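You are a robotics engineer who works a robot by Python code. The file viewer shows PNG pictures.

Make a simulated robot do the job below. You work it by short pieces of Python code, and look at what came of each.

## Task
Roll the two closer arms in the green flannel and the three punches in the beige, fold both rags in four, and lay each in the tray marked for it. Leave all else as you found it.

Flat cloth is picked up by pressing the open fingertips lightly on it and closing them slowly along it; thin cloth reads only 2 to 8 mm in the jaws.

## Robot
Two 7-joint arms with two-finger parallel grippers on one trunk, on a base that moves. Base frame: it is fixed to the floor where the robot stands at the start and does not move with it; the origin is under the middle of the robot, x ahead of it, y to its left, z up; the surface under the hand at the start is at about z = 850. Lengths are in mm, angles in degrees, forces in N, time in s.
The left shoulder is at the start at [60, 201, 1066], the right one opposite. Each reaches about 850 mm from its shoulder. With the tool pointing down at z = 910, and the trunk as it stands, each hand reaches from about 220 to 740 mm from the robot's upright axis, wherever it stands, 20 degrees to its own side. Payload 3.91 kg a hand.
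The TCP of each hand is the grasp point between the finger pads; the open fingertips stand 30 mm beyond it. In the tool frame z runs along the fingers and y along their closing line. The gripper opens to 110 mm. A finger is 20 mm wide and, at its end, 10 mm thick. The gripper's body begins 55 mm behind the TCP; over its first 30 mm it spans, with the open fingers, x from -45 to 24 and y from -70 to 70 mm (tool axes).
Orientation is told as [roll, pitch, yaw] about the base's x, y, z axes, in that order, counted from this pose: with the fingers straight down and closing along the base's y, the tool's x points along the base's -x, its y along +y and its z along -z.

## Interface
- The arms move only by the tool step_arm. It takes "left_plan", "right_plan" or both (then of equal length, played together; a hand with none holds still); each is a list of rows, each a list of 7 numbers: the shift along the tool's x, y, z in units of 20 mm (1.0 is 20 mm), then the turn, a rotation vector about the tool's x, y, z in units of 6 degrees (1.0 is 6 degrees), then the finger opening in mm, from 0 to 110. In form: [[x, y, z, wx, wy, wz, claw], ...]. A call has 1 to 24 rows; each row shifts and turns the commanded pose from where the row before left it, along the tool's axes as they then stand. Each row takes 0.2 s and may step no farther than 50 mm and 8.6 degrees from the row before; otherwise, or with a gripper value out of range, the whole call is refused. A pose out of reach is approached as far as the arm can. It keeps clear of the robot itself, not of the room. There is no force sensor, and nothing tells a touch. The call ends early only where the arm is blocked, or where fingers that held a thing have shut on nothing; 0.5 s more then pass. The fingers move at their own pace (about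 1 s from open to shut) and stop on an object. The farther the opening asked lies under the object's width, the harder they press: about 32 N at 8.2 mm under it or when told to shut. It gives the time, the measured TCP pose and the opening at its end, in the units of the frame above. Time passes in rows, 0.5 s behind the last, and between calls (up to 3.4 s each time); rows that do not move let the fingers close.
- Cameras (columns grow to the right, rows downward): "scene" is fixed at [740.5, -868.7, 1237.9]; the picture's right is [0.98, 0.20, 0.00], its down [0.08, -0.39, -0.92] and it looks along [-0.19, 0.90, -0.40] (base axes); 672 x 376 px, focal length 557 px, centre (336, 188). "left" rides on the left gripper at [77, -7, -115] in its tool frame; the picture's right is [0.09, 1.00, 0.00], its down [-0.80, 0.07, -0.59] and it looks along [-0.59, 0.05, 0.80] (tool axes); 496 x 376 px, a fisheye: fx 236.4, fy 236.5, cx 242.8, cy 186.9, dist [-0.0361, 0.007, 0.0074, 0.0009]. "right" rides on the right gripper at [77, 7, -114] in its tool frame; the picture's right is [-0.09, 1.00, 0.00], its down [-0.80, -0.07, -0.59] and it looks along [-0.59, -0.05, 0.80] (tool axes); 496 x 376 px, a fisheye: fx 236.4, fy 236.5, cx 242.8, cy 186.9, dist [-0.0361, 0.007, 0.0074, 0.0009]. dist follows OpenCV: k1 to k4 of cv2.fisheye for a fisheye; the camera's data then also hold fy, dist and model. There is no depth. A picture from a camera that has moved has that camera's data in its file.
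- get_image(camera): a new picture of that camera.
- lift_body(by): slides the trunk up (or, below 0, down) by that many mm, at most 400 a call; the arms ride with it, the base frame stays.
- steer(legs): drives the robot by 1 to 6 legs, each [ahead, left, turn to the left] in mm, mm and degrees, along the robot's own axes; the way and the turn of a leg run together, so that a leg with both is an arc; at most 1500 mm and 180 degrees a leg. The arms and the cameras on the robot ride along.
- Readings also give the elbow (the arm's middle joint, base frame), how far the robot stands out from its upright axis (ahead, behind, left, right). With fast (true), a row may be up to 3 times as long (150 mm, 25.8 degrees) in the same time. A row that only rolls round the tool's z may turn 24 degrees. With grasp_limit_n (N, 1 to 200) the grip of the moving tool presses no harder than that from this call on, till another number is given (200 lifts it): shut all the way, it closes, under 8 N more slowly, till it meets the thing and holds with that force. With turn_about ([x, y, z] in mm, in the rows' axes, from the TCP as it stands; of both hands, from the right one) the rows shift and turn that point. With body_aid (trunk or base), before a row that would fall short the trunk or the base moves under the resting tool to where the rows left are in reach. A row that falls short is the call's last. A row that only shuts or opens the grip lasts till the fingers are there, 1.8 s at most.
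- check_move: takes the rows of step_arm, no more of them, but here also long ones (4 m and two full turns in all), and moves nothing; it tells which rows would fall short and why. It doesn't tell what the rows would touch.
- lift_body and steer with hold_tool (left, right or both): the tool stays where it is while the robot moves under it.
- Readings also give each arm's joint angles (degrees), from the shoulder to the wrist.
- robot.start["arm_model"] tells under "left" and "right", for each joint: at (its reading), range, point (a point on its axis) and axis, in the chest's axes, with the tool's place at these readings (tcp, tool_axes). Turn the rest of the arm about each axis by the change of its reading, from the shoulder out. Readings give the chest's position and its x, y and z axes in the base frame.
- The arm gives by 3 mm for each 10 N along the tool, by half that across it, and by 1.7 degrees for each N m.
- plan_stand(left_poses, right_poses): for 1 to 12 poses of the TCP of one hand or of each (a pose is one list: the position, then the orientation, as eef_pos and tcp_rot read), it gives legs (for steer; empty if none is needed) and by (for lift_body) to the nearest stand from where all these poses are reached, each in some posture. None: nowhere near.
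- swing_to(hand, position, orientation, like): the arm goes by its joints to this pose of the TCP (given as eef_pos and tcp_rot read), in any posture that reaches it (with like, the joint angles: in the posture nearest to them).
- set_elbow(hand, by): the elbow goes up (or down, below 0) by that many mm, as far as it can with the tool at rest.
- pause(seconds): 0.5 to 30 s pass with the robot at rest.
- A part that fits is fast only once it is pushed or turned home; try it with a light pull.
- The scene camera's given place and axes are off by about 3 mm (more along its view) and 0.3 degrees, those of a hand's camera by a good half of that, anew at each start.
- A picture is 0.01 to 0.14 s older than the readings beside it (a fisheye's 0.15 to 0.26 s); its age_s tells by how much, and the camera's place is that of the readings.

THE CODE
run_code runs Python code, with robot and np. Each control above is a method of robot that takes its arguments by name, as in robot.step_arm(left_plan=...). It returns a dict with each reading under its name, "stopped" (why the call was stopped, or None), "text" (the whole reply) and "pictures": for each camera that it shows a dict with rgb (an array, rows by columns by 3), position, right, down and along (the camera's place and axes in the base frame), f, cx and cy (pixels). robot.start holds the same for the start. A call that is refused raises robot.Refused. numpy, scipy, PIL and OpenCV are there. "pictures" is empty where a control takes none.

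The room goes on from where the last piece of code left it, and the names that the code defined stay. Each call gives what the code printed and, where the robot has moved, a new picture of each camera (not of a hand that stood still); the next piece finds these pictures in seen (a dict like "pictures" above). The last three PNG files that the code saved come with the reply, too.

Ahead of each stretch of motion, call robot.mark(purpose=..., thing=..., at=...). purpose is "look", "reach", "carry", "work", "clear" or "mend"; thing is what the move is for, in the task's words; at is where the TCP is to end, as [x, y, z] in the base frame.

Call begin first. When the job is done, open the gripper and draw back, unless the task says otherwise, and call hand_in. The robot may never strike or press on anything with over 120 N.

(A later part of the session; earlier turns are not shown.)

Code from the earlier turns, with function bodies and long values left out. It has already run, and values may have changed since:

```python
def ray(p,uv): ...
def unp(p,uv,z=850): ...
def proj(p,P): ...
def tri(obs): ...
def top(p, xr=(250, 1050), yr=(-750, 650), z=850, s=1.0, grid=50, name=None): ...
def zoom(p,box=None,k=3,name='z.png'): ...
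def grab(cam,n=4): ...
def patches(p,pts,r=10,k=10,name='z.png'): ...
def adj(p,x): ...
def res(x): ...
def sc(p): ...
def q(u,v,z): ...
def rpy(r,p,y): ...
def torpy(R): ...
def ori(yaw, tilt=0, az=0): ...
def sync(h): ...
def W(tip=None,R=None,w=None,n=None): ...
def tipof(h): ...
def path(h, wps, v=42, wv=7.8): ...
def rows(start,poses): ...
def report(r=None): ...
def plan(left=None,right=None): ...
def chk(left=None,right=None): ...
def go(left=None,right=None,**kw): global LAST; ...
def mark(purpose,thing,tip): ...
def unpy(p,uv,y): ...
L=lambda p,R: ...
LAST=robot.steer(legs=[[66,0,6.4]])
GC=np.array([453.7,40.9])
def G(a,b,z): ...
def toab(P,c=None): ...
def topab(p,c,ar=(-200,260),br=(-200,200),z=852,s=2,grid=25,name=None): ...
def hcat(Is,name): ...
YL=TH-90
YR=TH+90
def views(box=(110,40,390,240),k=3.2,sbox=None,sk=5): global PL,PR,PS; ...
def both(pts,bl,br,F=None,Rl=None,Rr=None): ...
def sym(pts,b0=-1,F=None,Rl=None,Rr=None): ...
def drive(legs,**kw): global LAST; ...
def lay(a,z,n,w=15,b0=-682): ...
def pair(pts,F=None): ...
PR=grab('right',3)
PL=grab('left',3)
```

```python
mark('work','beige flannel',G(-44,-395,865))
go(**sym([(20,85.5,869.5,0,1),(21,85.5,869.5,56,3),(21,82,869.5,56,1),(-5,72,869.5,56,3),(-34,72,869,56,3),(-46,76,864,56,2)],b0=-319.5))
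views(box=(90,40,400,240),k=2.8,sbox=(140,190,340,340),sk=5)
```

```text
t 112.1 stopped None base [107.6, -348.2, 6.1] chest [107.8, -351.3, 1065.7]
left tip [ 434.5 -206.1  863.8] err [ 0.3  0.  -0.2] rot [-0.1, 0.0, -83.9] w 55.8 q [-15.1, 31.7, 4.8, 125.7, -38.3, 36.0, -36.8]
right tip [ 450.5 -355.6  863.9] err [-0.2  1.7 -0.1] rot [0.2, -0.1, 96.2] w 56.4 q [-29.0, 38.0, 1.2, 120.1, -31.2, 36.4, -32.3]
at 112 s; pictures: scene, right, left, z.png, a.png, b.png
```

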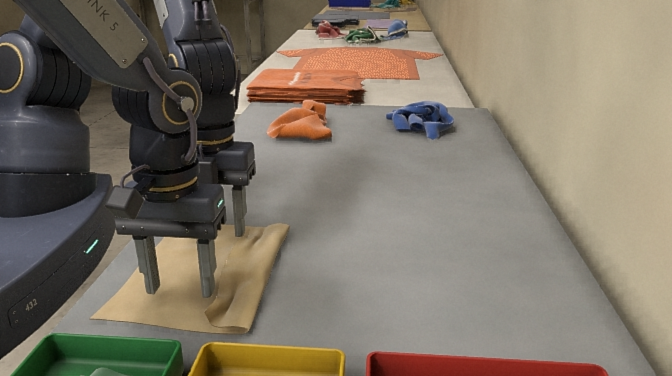

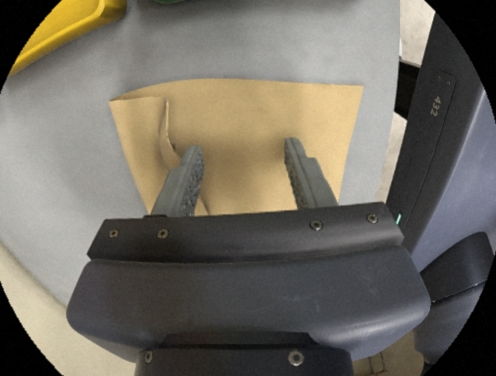

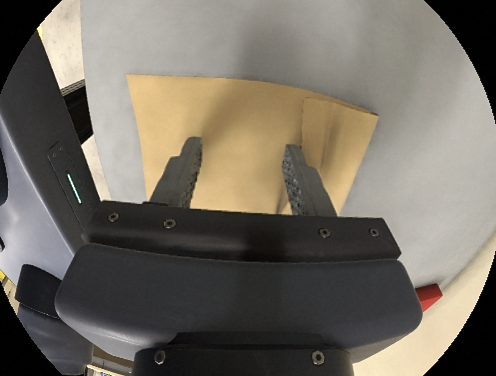

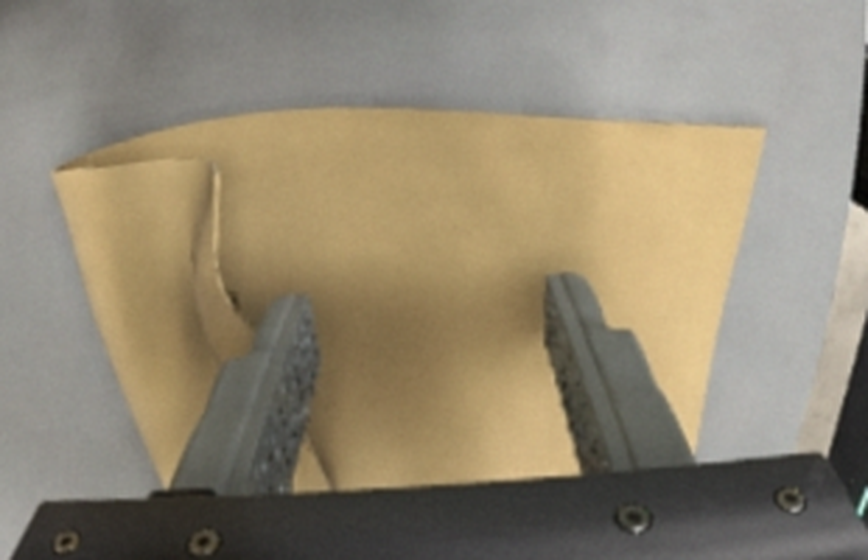

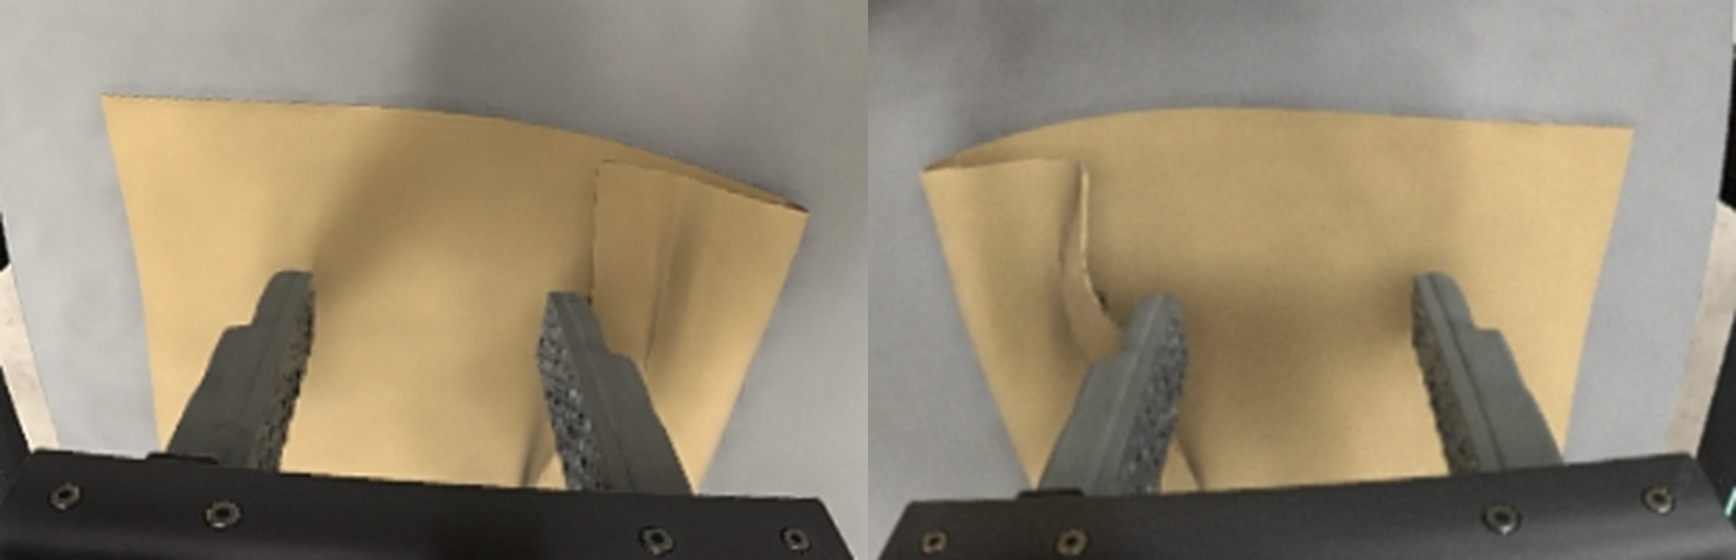

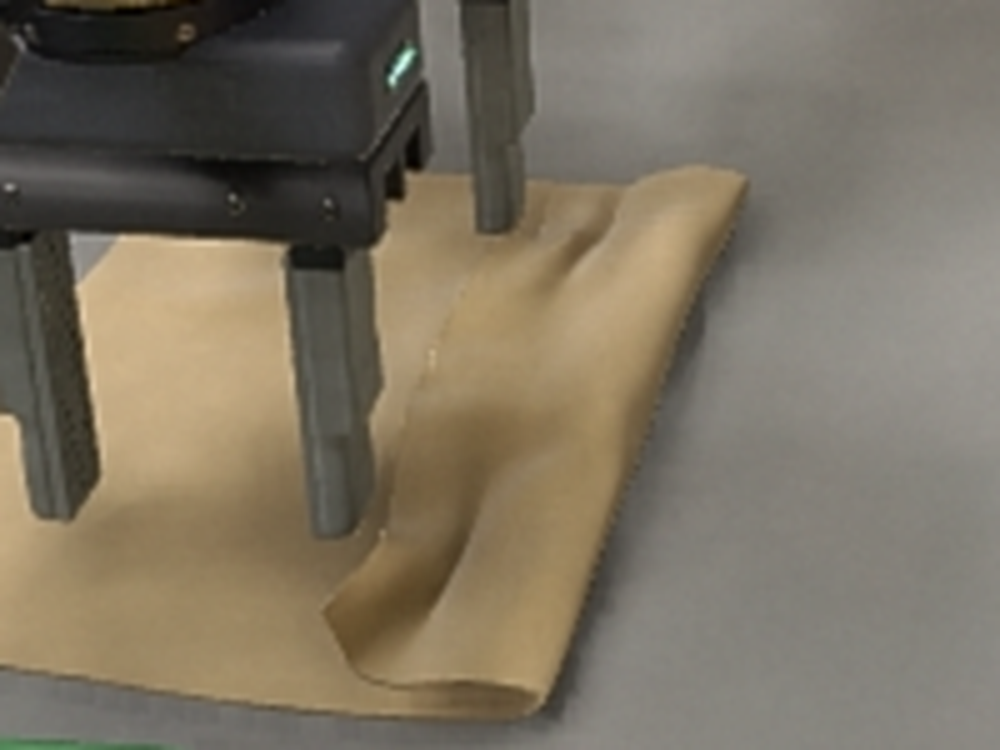

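```python
hcat([topab(PL,GC,(-170,70),(-330,-180),z=851.5,s=4,grid=10),topab(PR,GC,(-170,70),(-465,-315),z=851.5,s=4,grid=10)],'c.png')
```

```text
at 112 s; pictures: c.png
```

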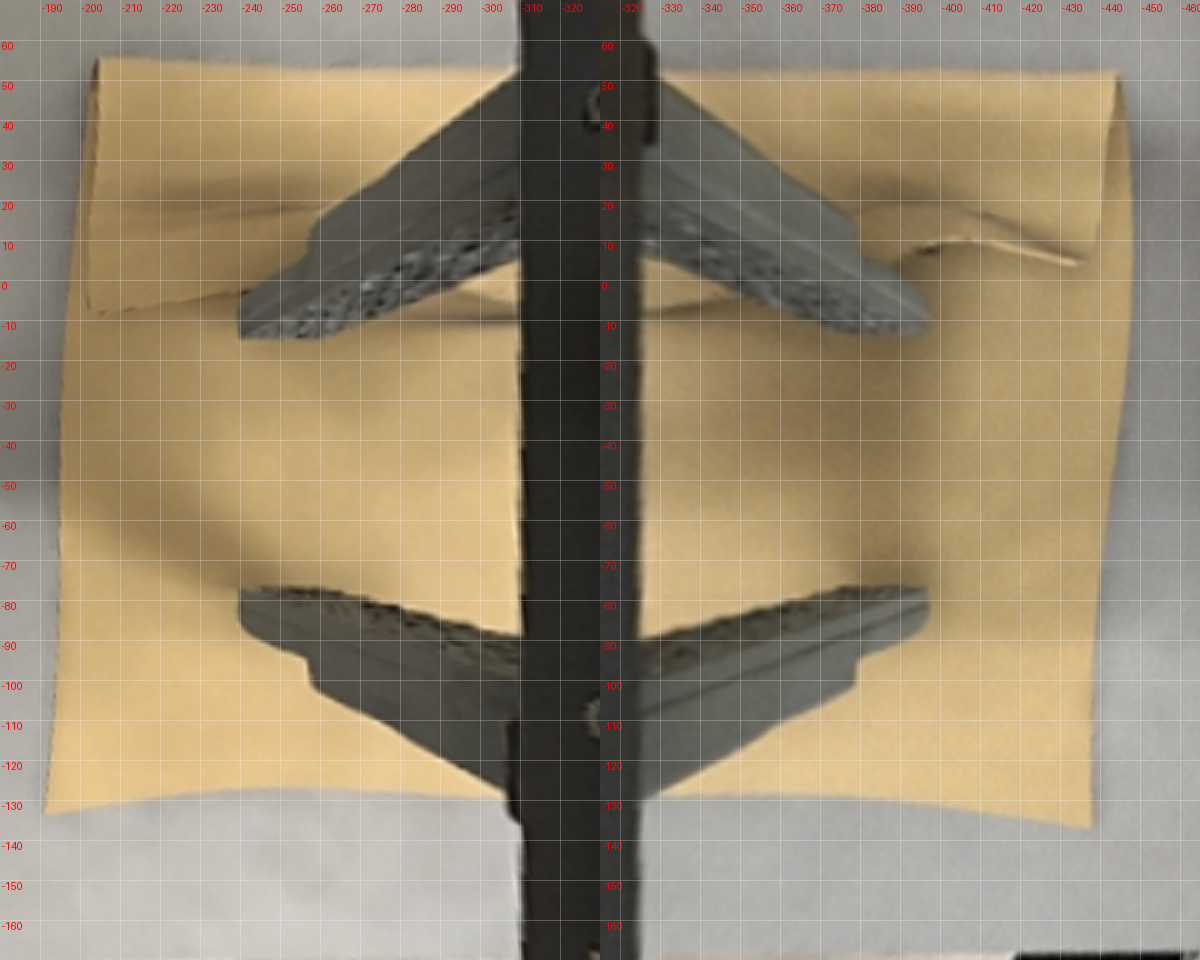

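```python
sync('left');sync('right')
mark('reach','beige flannel',G(-110.5,-399,849.5))
go(left=[W(n=6),W(G(-60,-238,868),None,46,3),W(G(-106,-230,862),None,26,4),W(G(-107.5,-230,855),None,26,1),W(G(-107.5,-230,849.5),None,26,2)],
   right=[W(G(-36,-400,884),None,56,2),W(G(-6,-422,882),None,56,2),W(G(-8,-426,864),None,56,2),W(G(-48,-424,859),None,56,3),W(G(-109,-400,861),None,26,4),W(G(-110.5,-399,855),None,26,1),W(G(-110.5,-399,849.5),None,26,2)])
mark('work','beige flannel',G(-102,-399,849.5))
go(left=[W(w=21,n=1),W(G(-101.5,-230,849.5),None,0,4),W(G(-99.5,-230,849.5),None,0,1)],right=[W(w=21,n=1),W(G(-104.5,-399,849.5),None,0,4),W(G(-102.5,-399,849.5),None,0,1)])
views(box=(20,40,480,240),k=1.9,sbox=(70,190,320,340),sk=5)
```

```text
t 115.5 stopped None base [107.6, -348.2, 6.1] chest [107.2, -351.4, 1066.1]
left tip [ 371.7 -199.1  851.6] err [0.  0.3 2.1] rot [0.0, 0.0, -83.9] w 25.9 q [-19.5, 28.7, 0.8, 138.1, -45.0, 27.6, -27.1]
right tip [ 386.5 -368.1  851.5] err [-0.4 -0.4  2. ] rot [0.1, 0.0, 96.1] w 25.9 q [-36.4, 36.5, -1.3, 131.7, -34.6, 28.0, -21.8]
t 117.7 stopped None base [107.6, -348.2, 6.1] chest [106.7, -351.4, 1065.8]
left tip [ 378.3 -198.6  851.6] err [-1.4 -0.1  2.1] rot [0.1, 0.0, -84.1] w 1.9 q [-18.7, 29.1, 1.2, 136.8, -44.5, 28.3, -28.5]
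right tip [ 394.  -367.4  851.5] err [-0.9 -0.6  2. ] rot [0.2, -0.2, 96.1] w 1.9 q [-34.8, 36.7, -0.9, 130.5, -34.3, 28.8, -23.4]
at 118 s; pictures: scene, right, left, z.png, a.png, b.png
```

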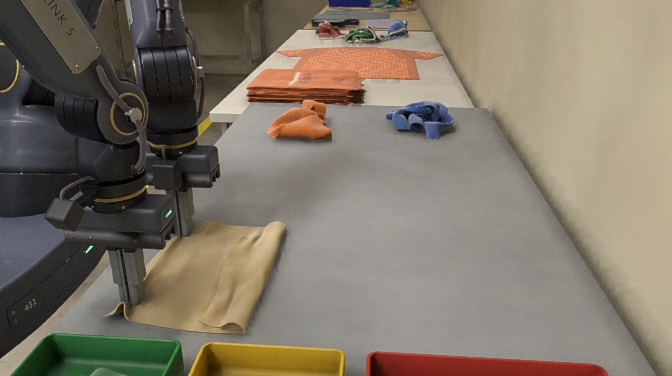

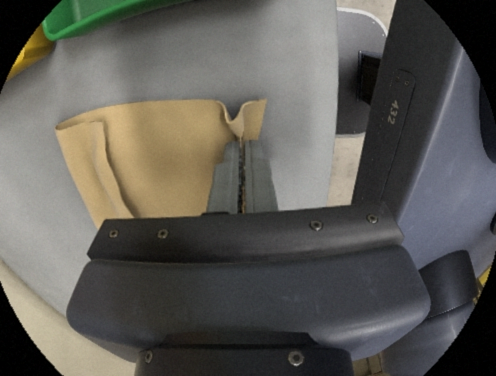

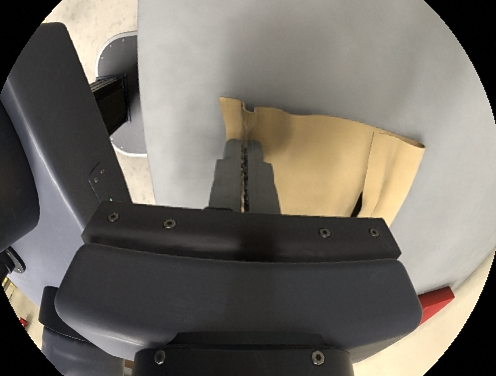

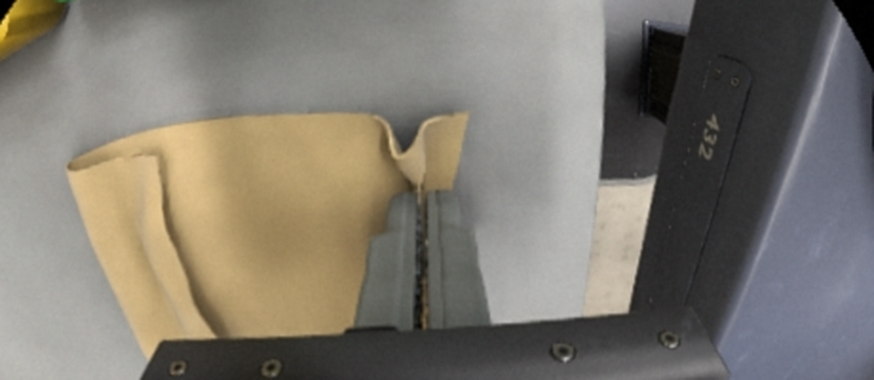

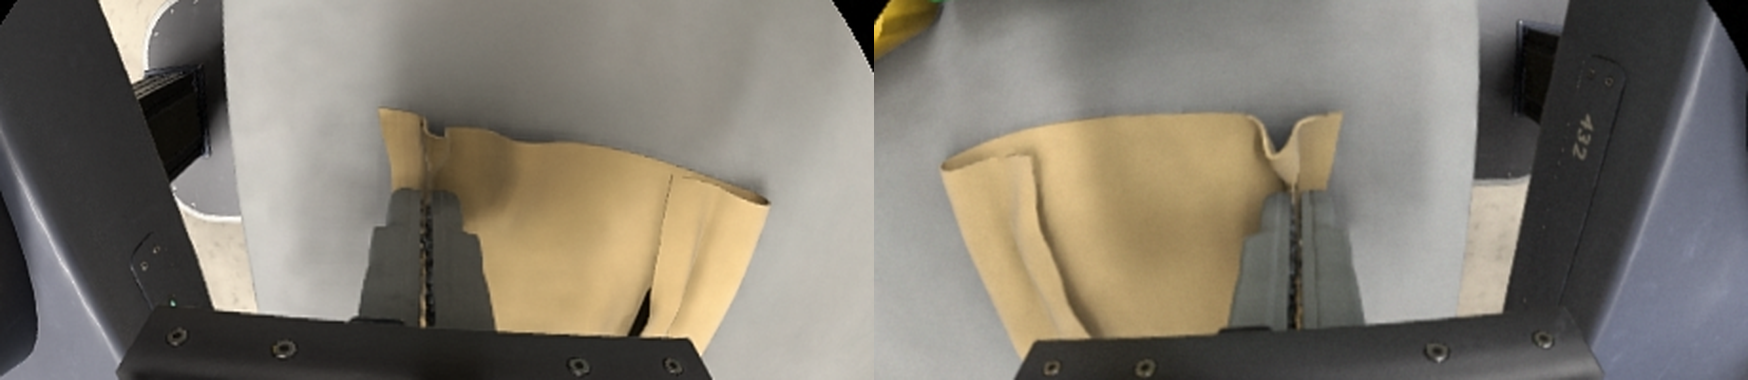

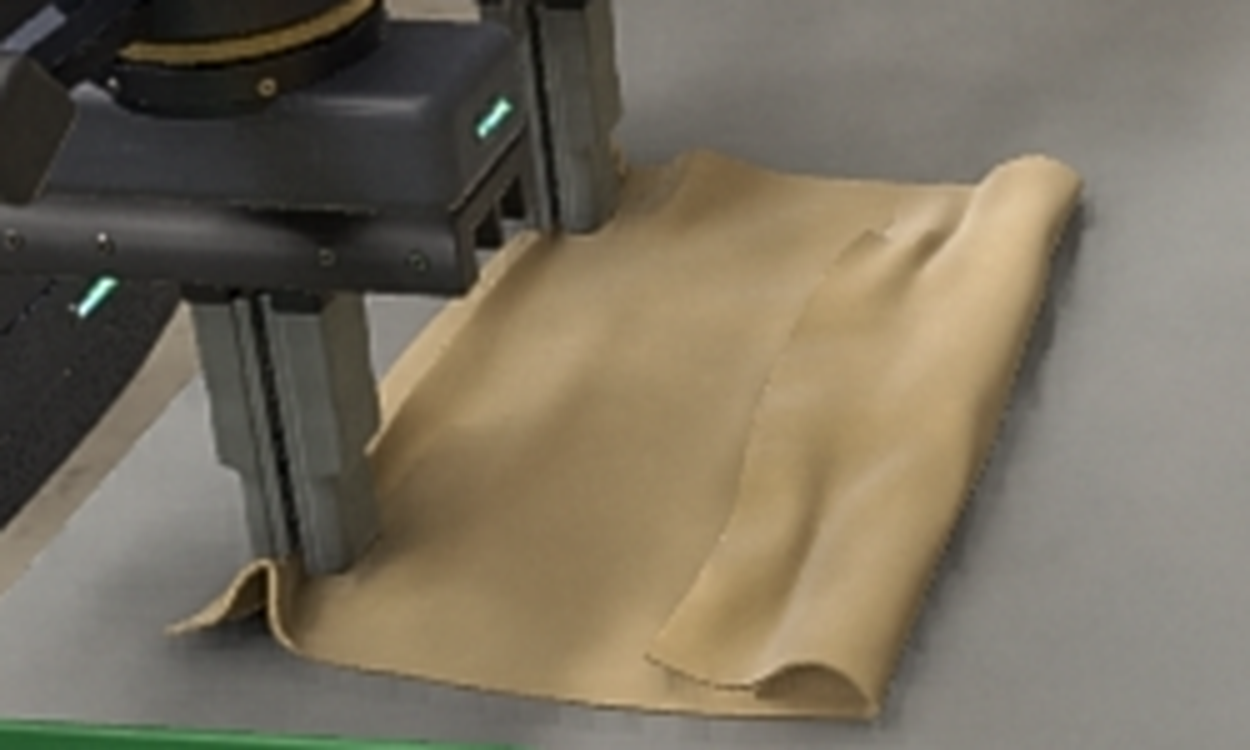

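```python
mark('work','beige flannel',G(81,-402,868))
pts=[(-88,878,3),(-52,918,2),(-2,934,3),(46,920,3),(72,890,2),(79,868,3)]
r=go(left=[W(G(a,-233,z),None,0,n) for a,z,n in pts],right=[W(G(a*1.03,-402,852+(z-852)*1.02),None,0,n) for a,z,n in pts])
views(box=(90,40,400,240),k=2.8,sbox=(160,190,360,340),sk=5)
```

```text
t 121.3 stopped None base [107.6, -348.2, 6.1] chest [108.5, -351.2, 1065.7]
left tip [ 557.1 -182.5  868.4] err [-0.3 -0.2  0.4] rot [0.0, -0.1, -84.1] w 1.9 q [-8.0, 41.3, 6.1, 101.0, -32.9, 47.4, -52.9]
right tip [ 577.9 -349.7  868.8] err [-0.1  0.3  0.5] rot [-0.2, -0.2, 96.2] w 1.9 q [-19.1, 46.6, 2.7, 96.0, -28.1, 48.2, -48.1]
at 121 s; pictures: scene, right, left, z.png, a.png, b.png
```

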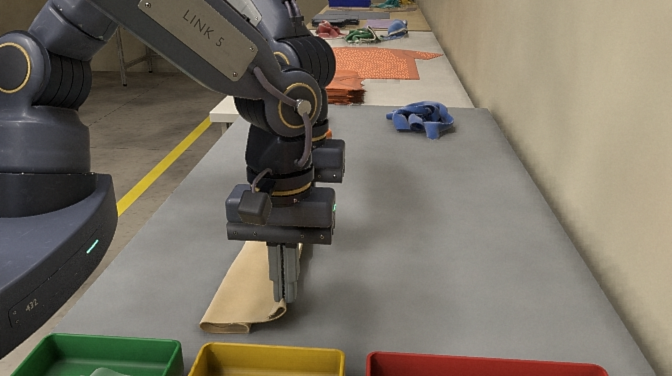

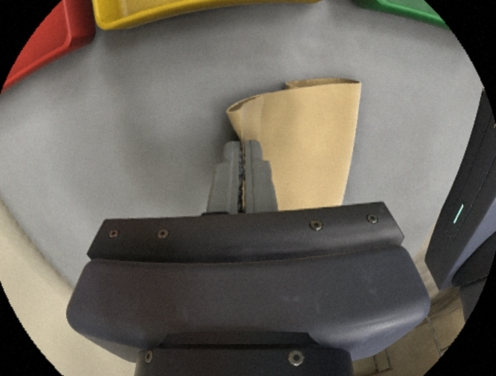

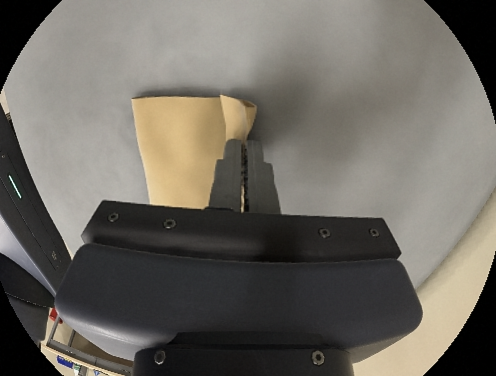

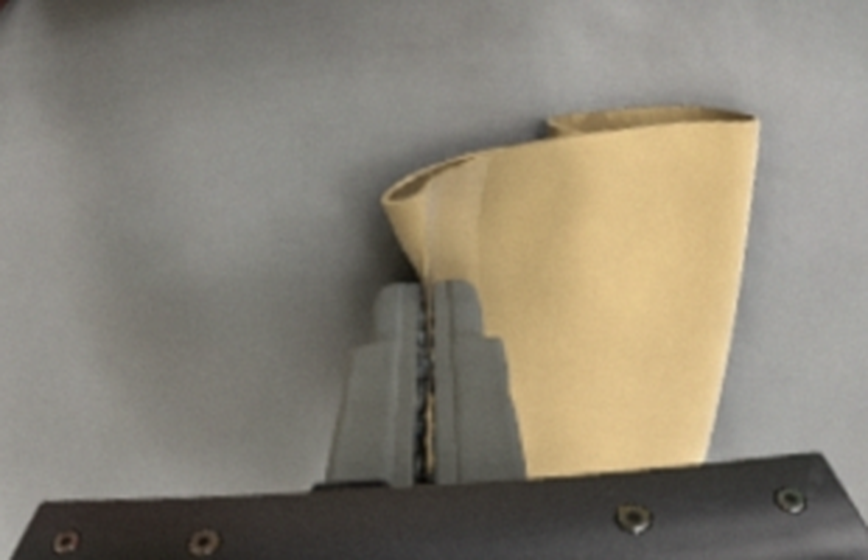

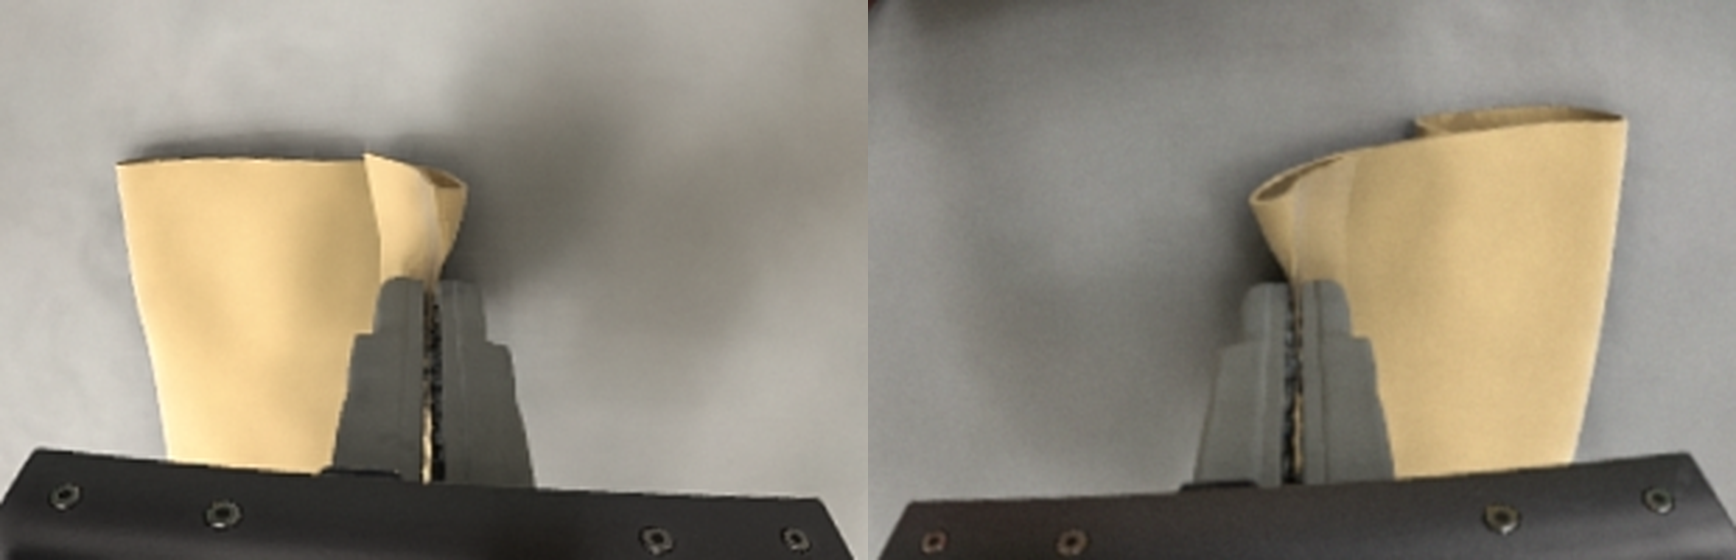

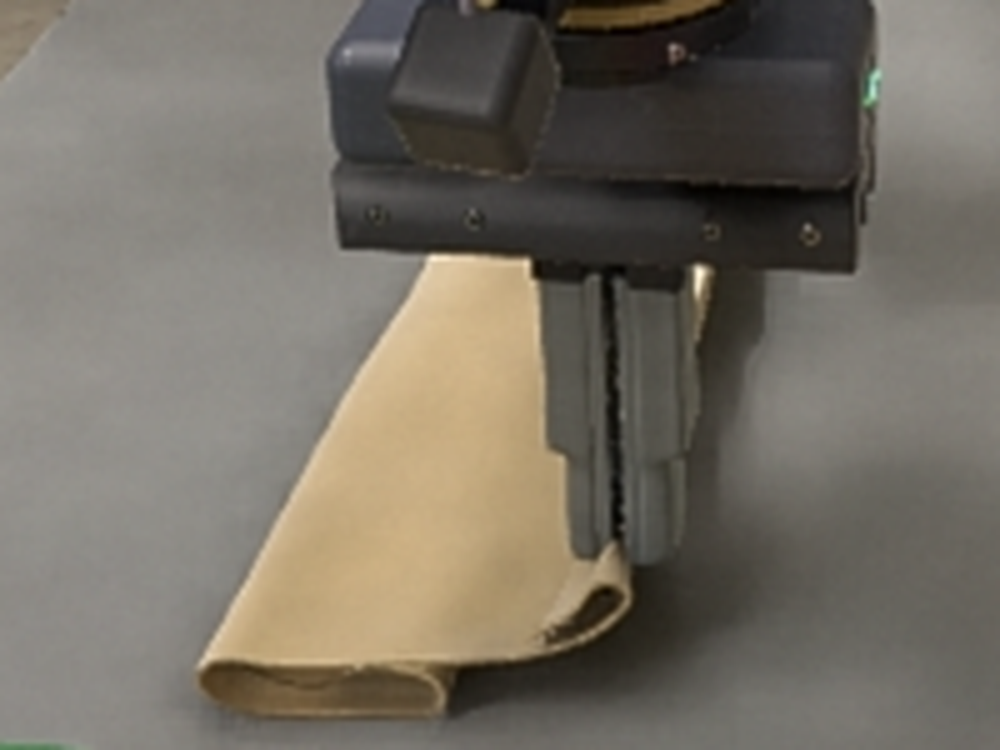

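```python
mark('work','beige flannel',G(142,-404,855))
go(left=[W(G(83,-233,865),None,0,2),W(G(84,-233,865),None,52,3),W(G(84,-233,865),None,52,1),W(G(104,-234,859),None,52,2),W(G(140,-232,855),None,52,3)],
   right=[W(G(85,-402,865),None,0,2),W(G(86,-402,865),None,52,3),W(G(86,-402,865),None,52,1),W(G(106,-401,859),None,52,2),W(G(142,-404,855),None,52,3)])
views(box=(60,40,430,240),k=2.4,sbox=(160,190,380,345),sk=5)
hcat([topab(PL,GC,(-30,150),(-330,-180),z=858,s=4,grid=10),topab(PR,GC,(-30,150),(-465,-315),z=858,s=4,grid=10)],'c.png')
```

```text
t 124.8 stopped None base [107.6, -348.2, 6.1] chest [108.8, -351.2, 1065.7]
left tip [ 617.6 -175.3  855.3] err [-0.3 -0.6  0.3] rot [-0.2, -0.1, -84.1] w 51.9 q [-5.9, 49.4, 6.8, 86.6, -31.8, 52.6, -58.3]
right tip [ 638.  -345.3  855.9] err [-0.5  0.1  0.9] rot [0.1, -0.2, 96.2] w 51.9 q [-15.6, 54.2, 3.5, 81.9, -27.4, 53.6, -54.0]
at 125 s; pictures: scene, right, left, a.png, b.png, c.png
```

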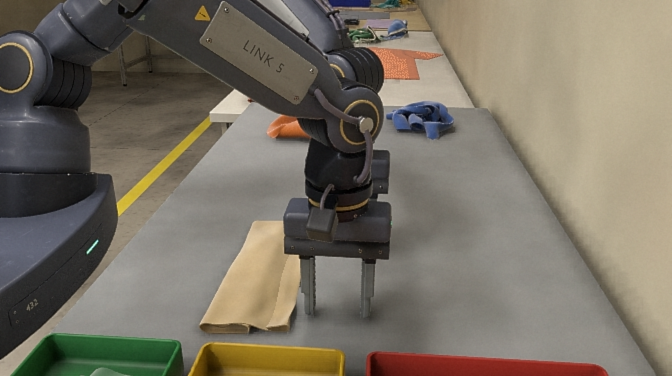

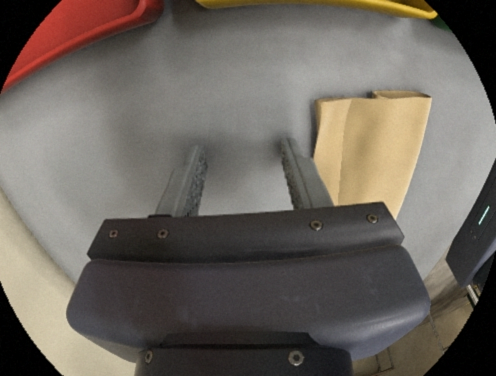

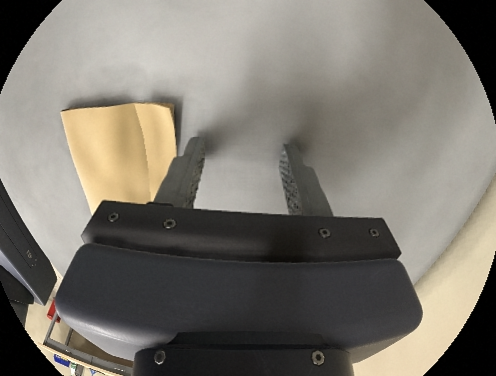

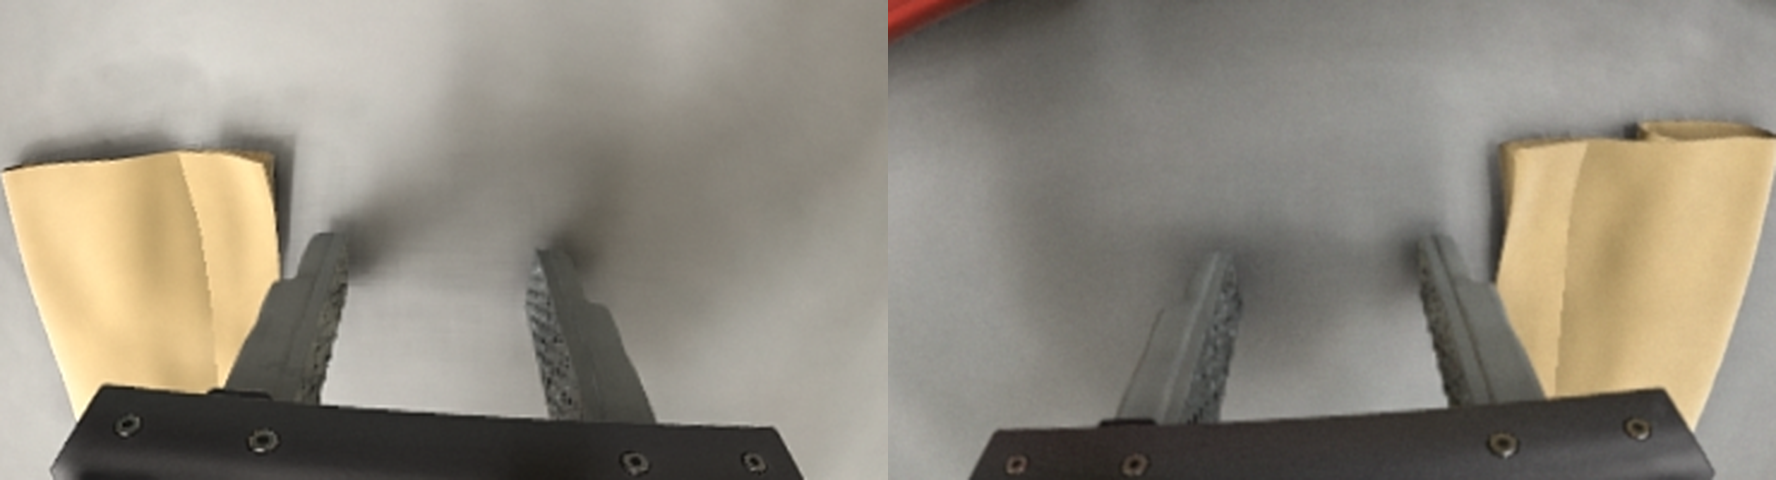

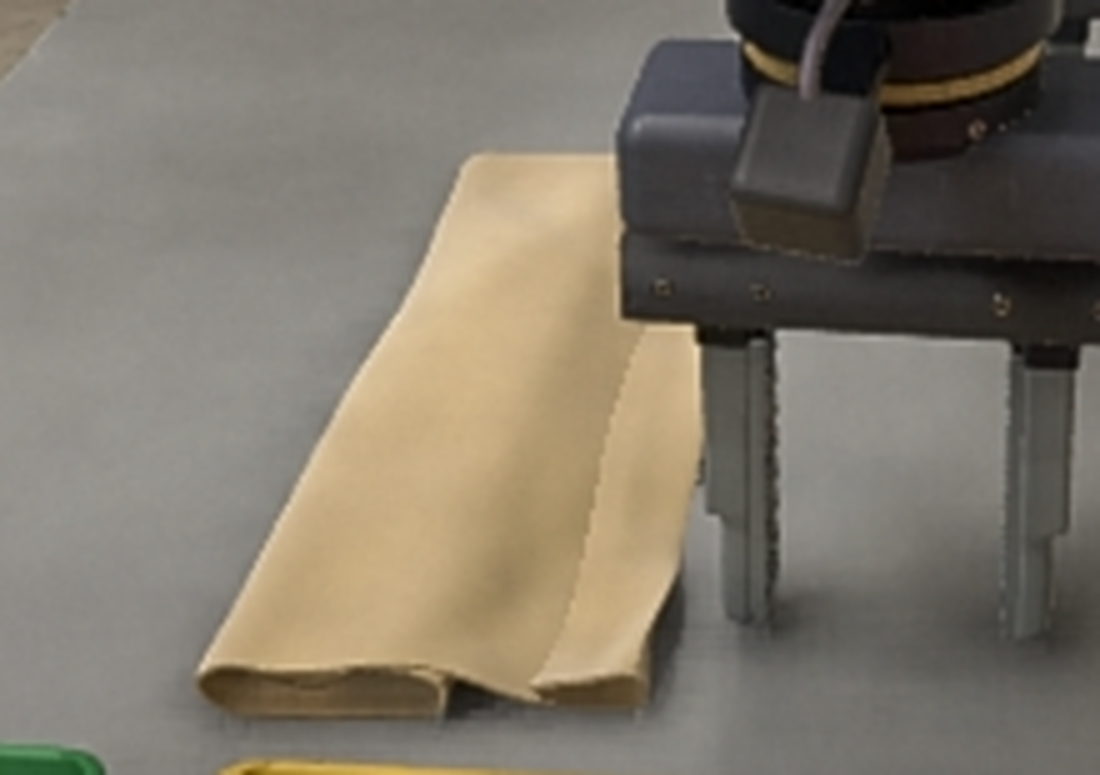

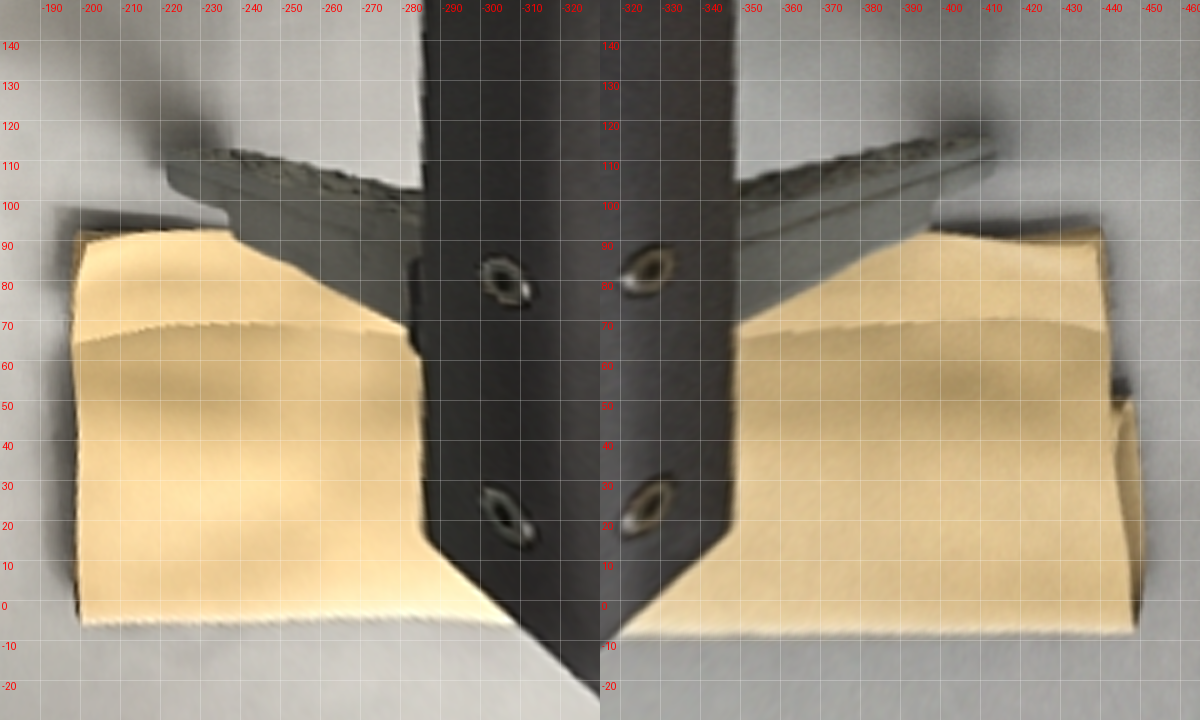

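```python
sync('left');sync('right')
mark('reach','beige roll',G(20,-312,853))
go(left=[W(G(135,-222,890),None,52,2),W(G(60,-130,1000),None,60,7)],
   right=[W(G(136,-398,888),None,60,2),W(G(30,-320,892),None,69,6),W(G(20,-312,872),None,69,2),W(G(20,-312,853),None,69,3)])
views(box=(60,20,430,240),k=2.4,sbox=(160,190,380,345),sk=5)
```

```text
t 128.3 stopped None base [107.6, -348.2, 6.1] chest [108.0, -350.7, 1065.7]
left tip [526.9 -82.4 999.6] err [-0.5 -0.5 -0.4] rot [0.1, -0.4, -84.1] w 59.7 q [2.1, 19.8, 9.7, 99.4, -25.3, 65.6, -71.7]
right tip [ 507.  -266.5  852.9] err [-0.3  0.6 -0.1] rot [0.0, 0.0, 96.1] w 68.9 q [-32.7, 51.6, 2.2, 98.9, -26.6, 44.2, -34.1]
at 128 s; pictures: scene, right, left, z.png, a.png, b.png
```

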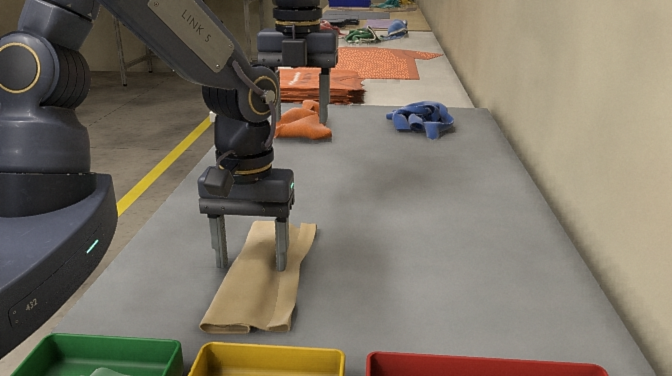

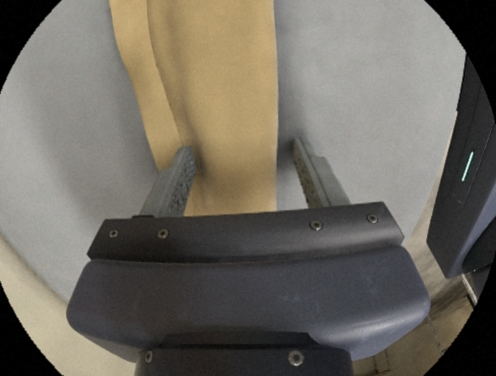

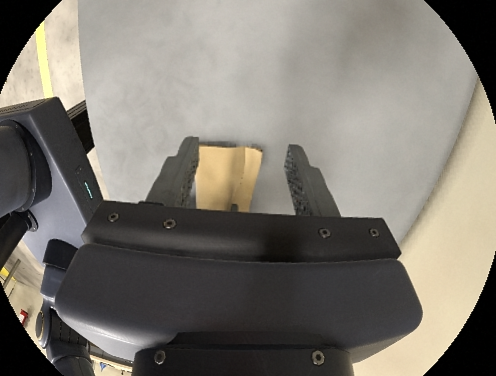

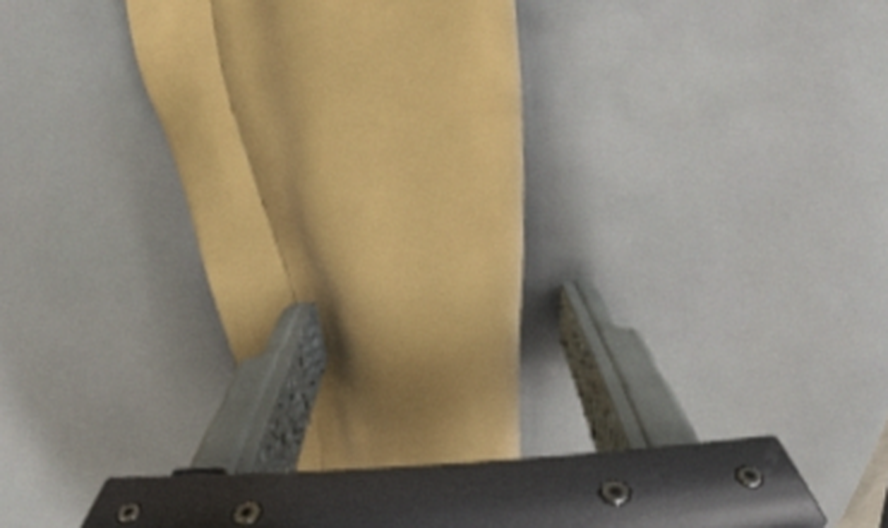

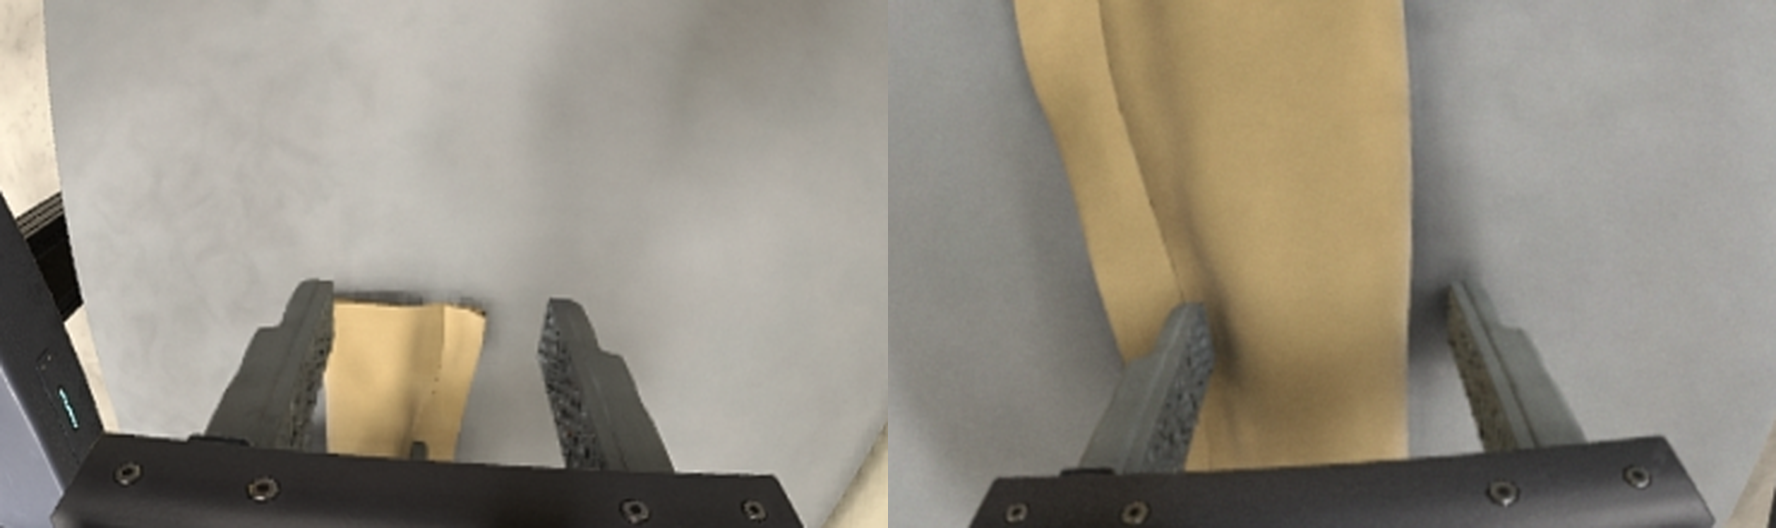

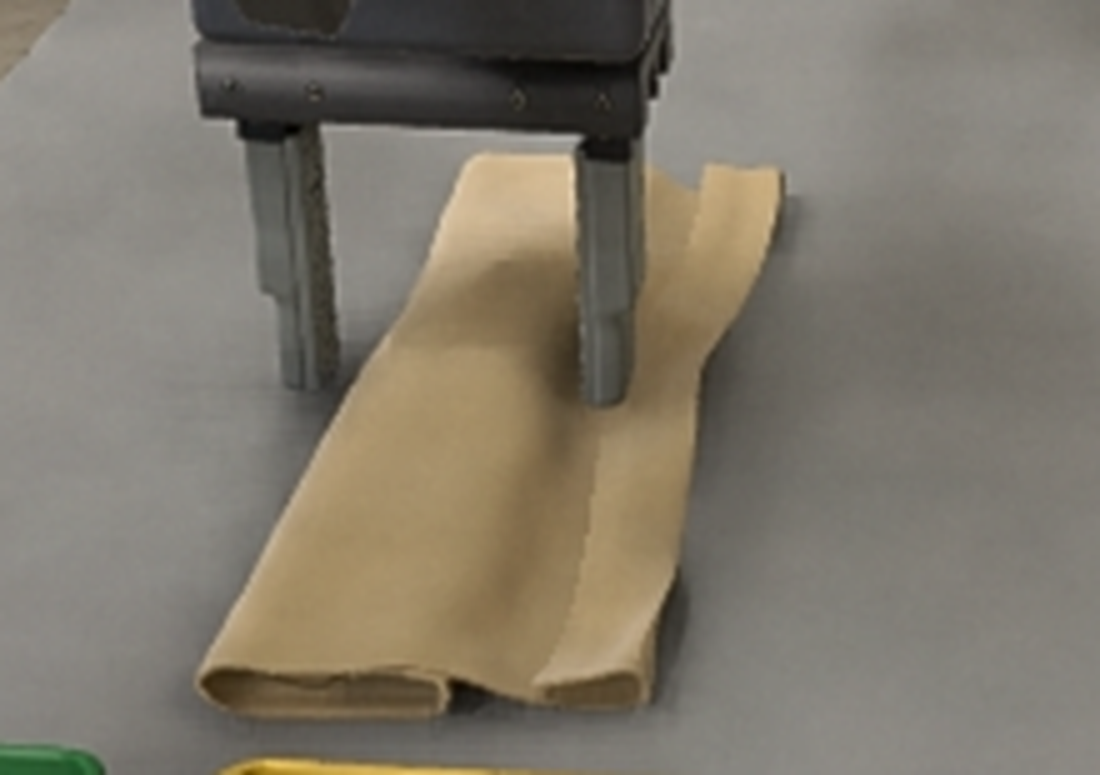

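```python
mark('work','beige roll',G(20,-312,853.5))
go(right=[W(G(20,-312,853.7),None,46,3),W(w=15,n=4),W(w=10,n=1)])
mark('carry','beige roll',G(22,-335,950))
go(right=[W(G(21,-312,878),None,10,3),W(G(22,-335,950),None,10,4)])
views(box=(60,0,430,240),k=2.4,sbox=(160,120,380,330),sk=5)
```

```text
t 131.6 stopped None base [107.6, -348.2, 6.1] chest [107.9, -350.8, 1065.7]
left tip [527.  -82.5 999.5] err [-0.4 -0.6 -0.5] rot [0.1, -0.4, -84.1] w 59.7 q [2.1, 19.9, 9.7, 99.4, -25.3, 65.6, -71.7]
right tip [ 507.8 -266.7  854.9] err [0.6 0.4 1.2] rot [-0.3, -0.2, 96.0] w 25.5 q [-32.6, 51.2, 2.2, 99.1, -26.7, 44.1, -34.1]
t 133.5 stopped None base [107.6, -348.2, 6.1] chest [108.1, -350.8, 1065.7]
left tip [527.1 -82.5 999.6] err [-0.3 -0.6 -0.4] rot [0.1, -0.4, -84.1] w 59.7 q [2.1, 19.8, 9.7, 99.4, -25.3, 65.6, -71.7]
right tip [ 511.6 -288.9  949.4] err [-0.2  0.9 -0.6] rot [0.0, 0.0, 96.4] w 17.2 q [-31.5, 38.9, 5.4, 97.7, -23.3, 57.8, -39.2]
at 134 s; pictures: scene, right, z.png, a.png, b.png
```

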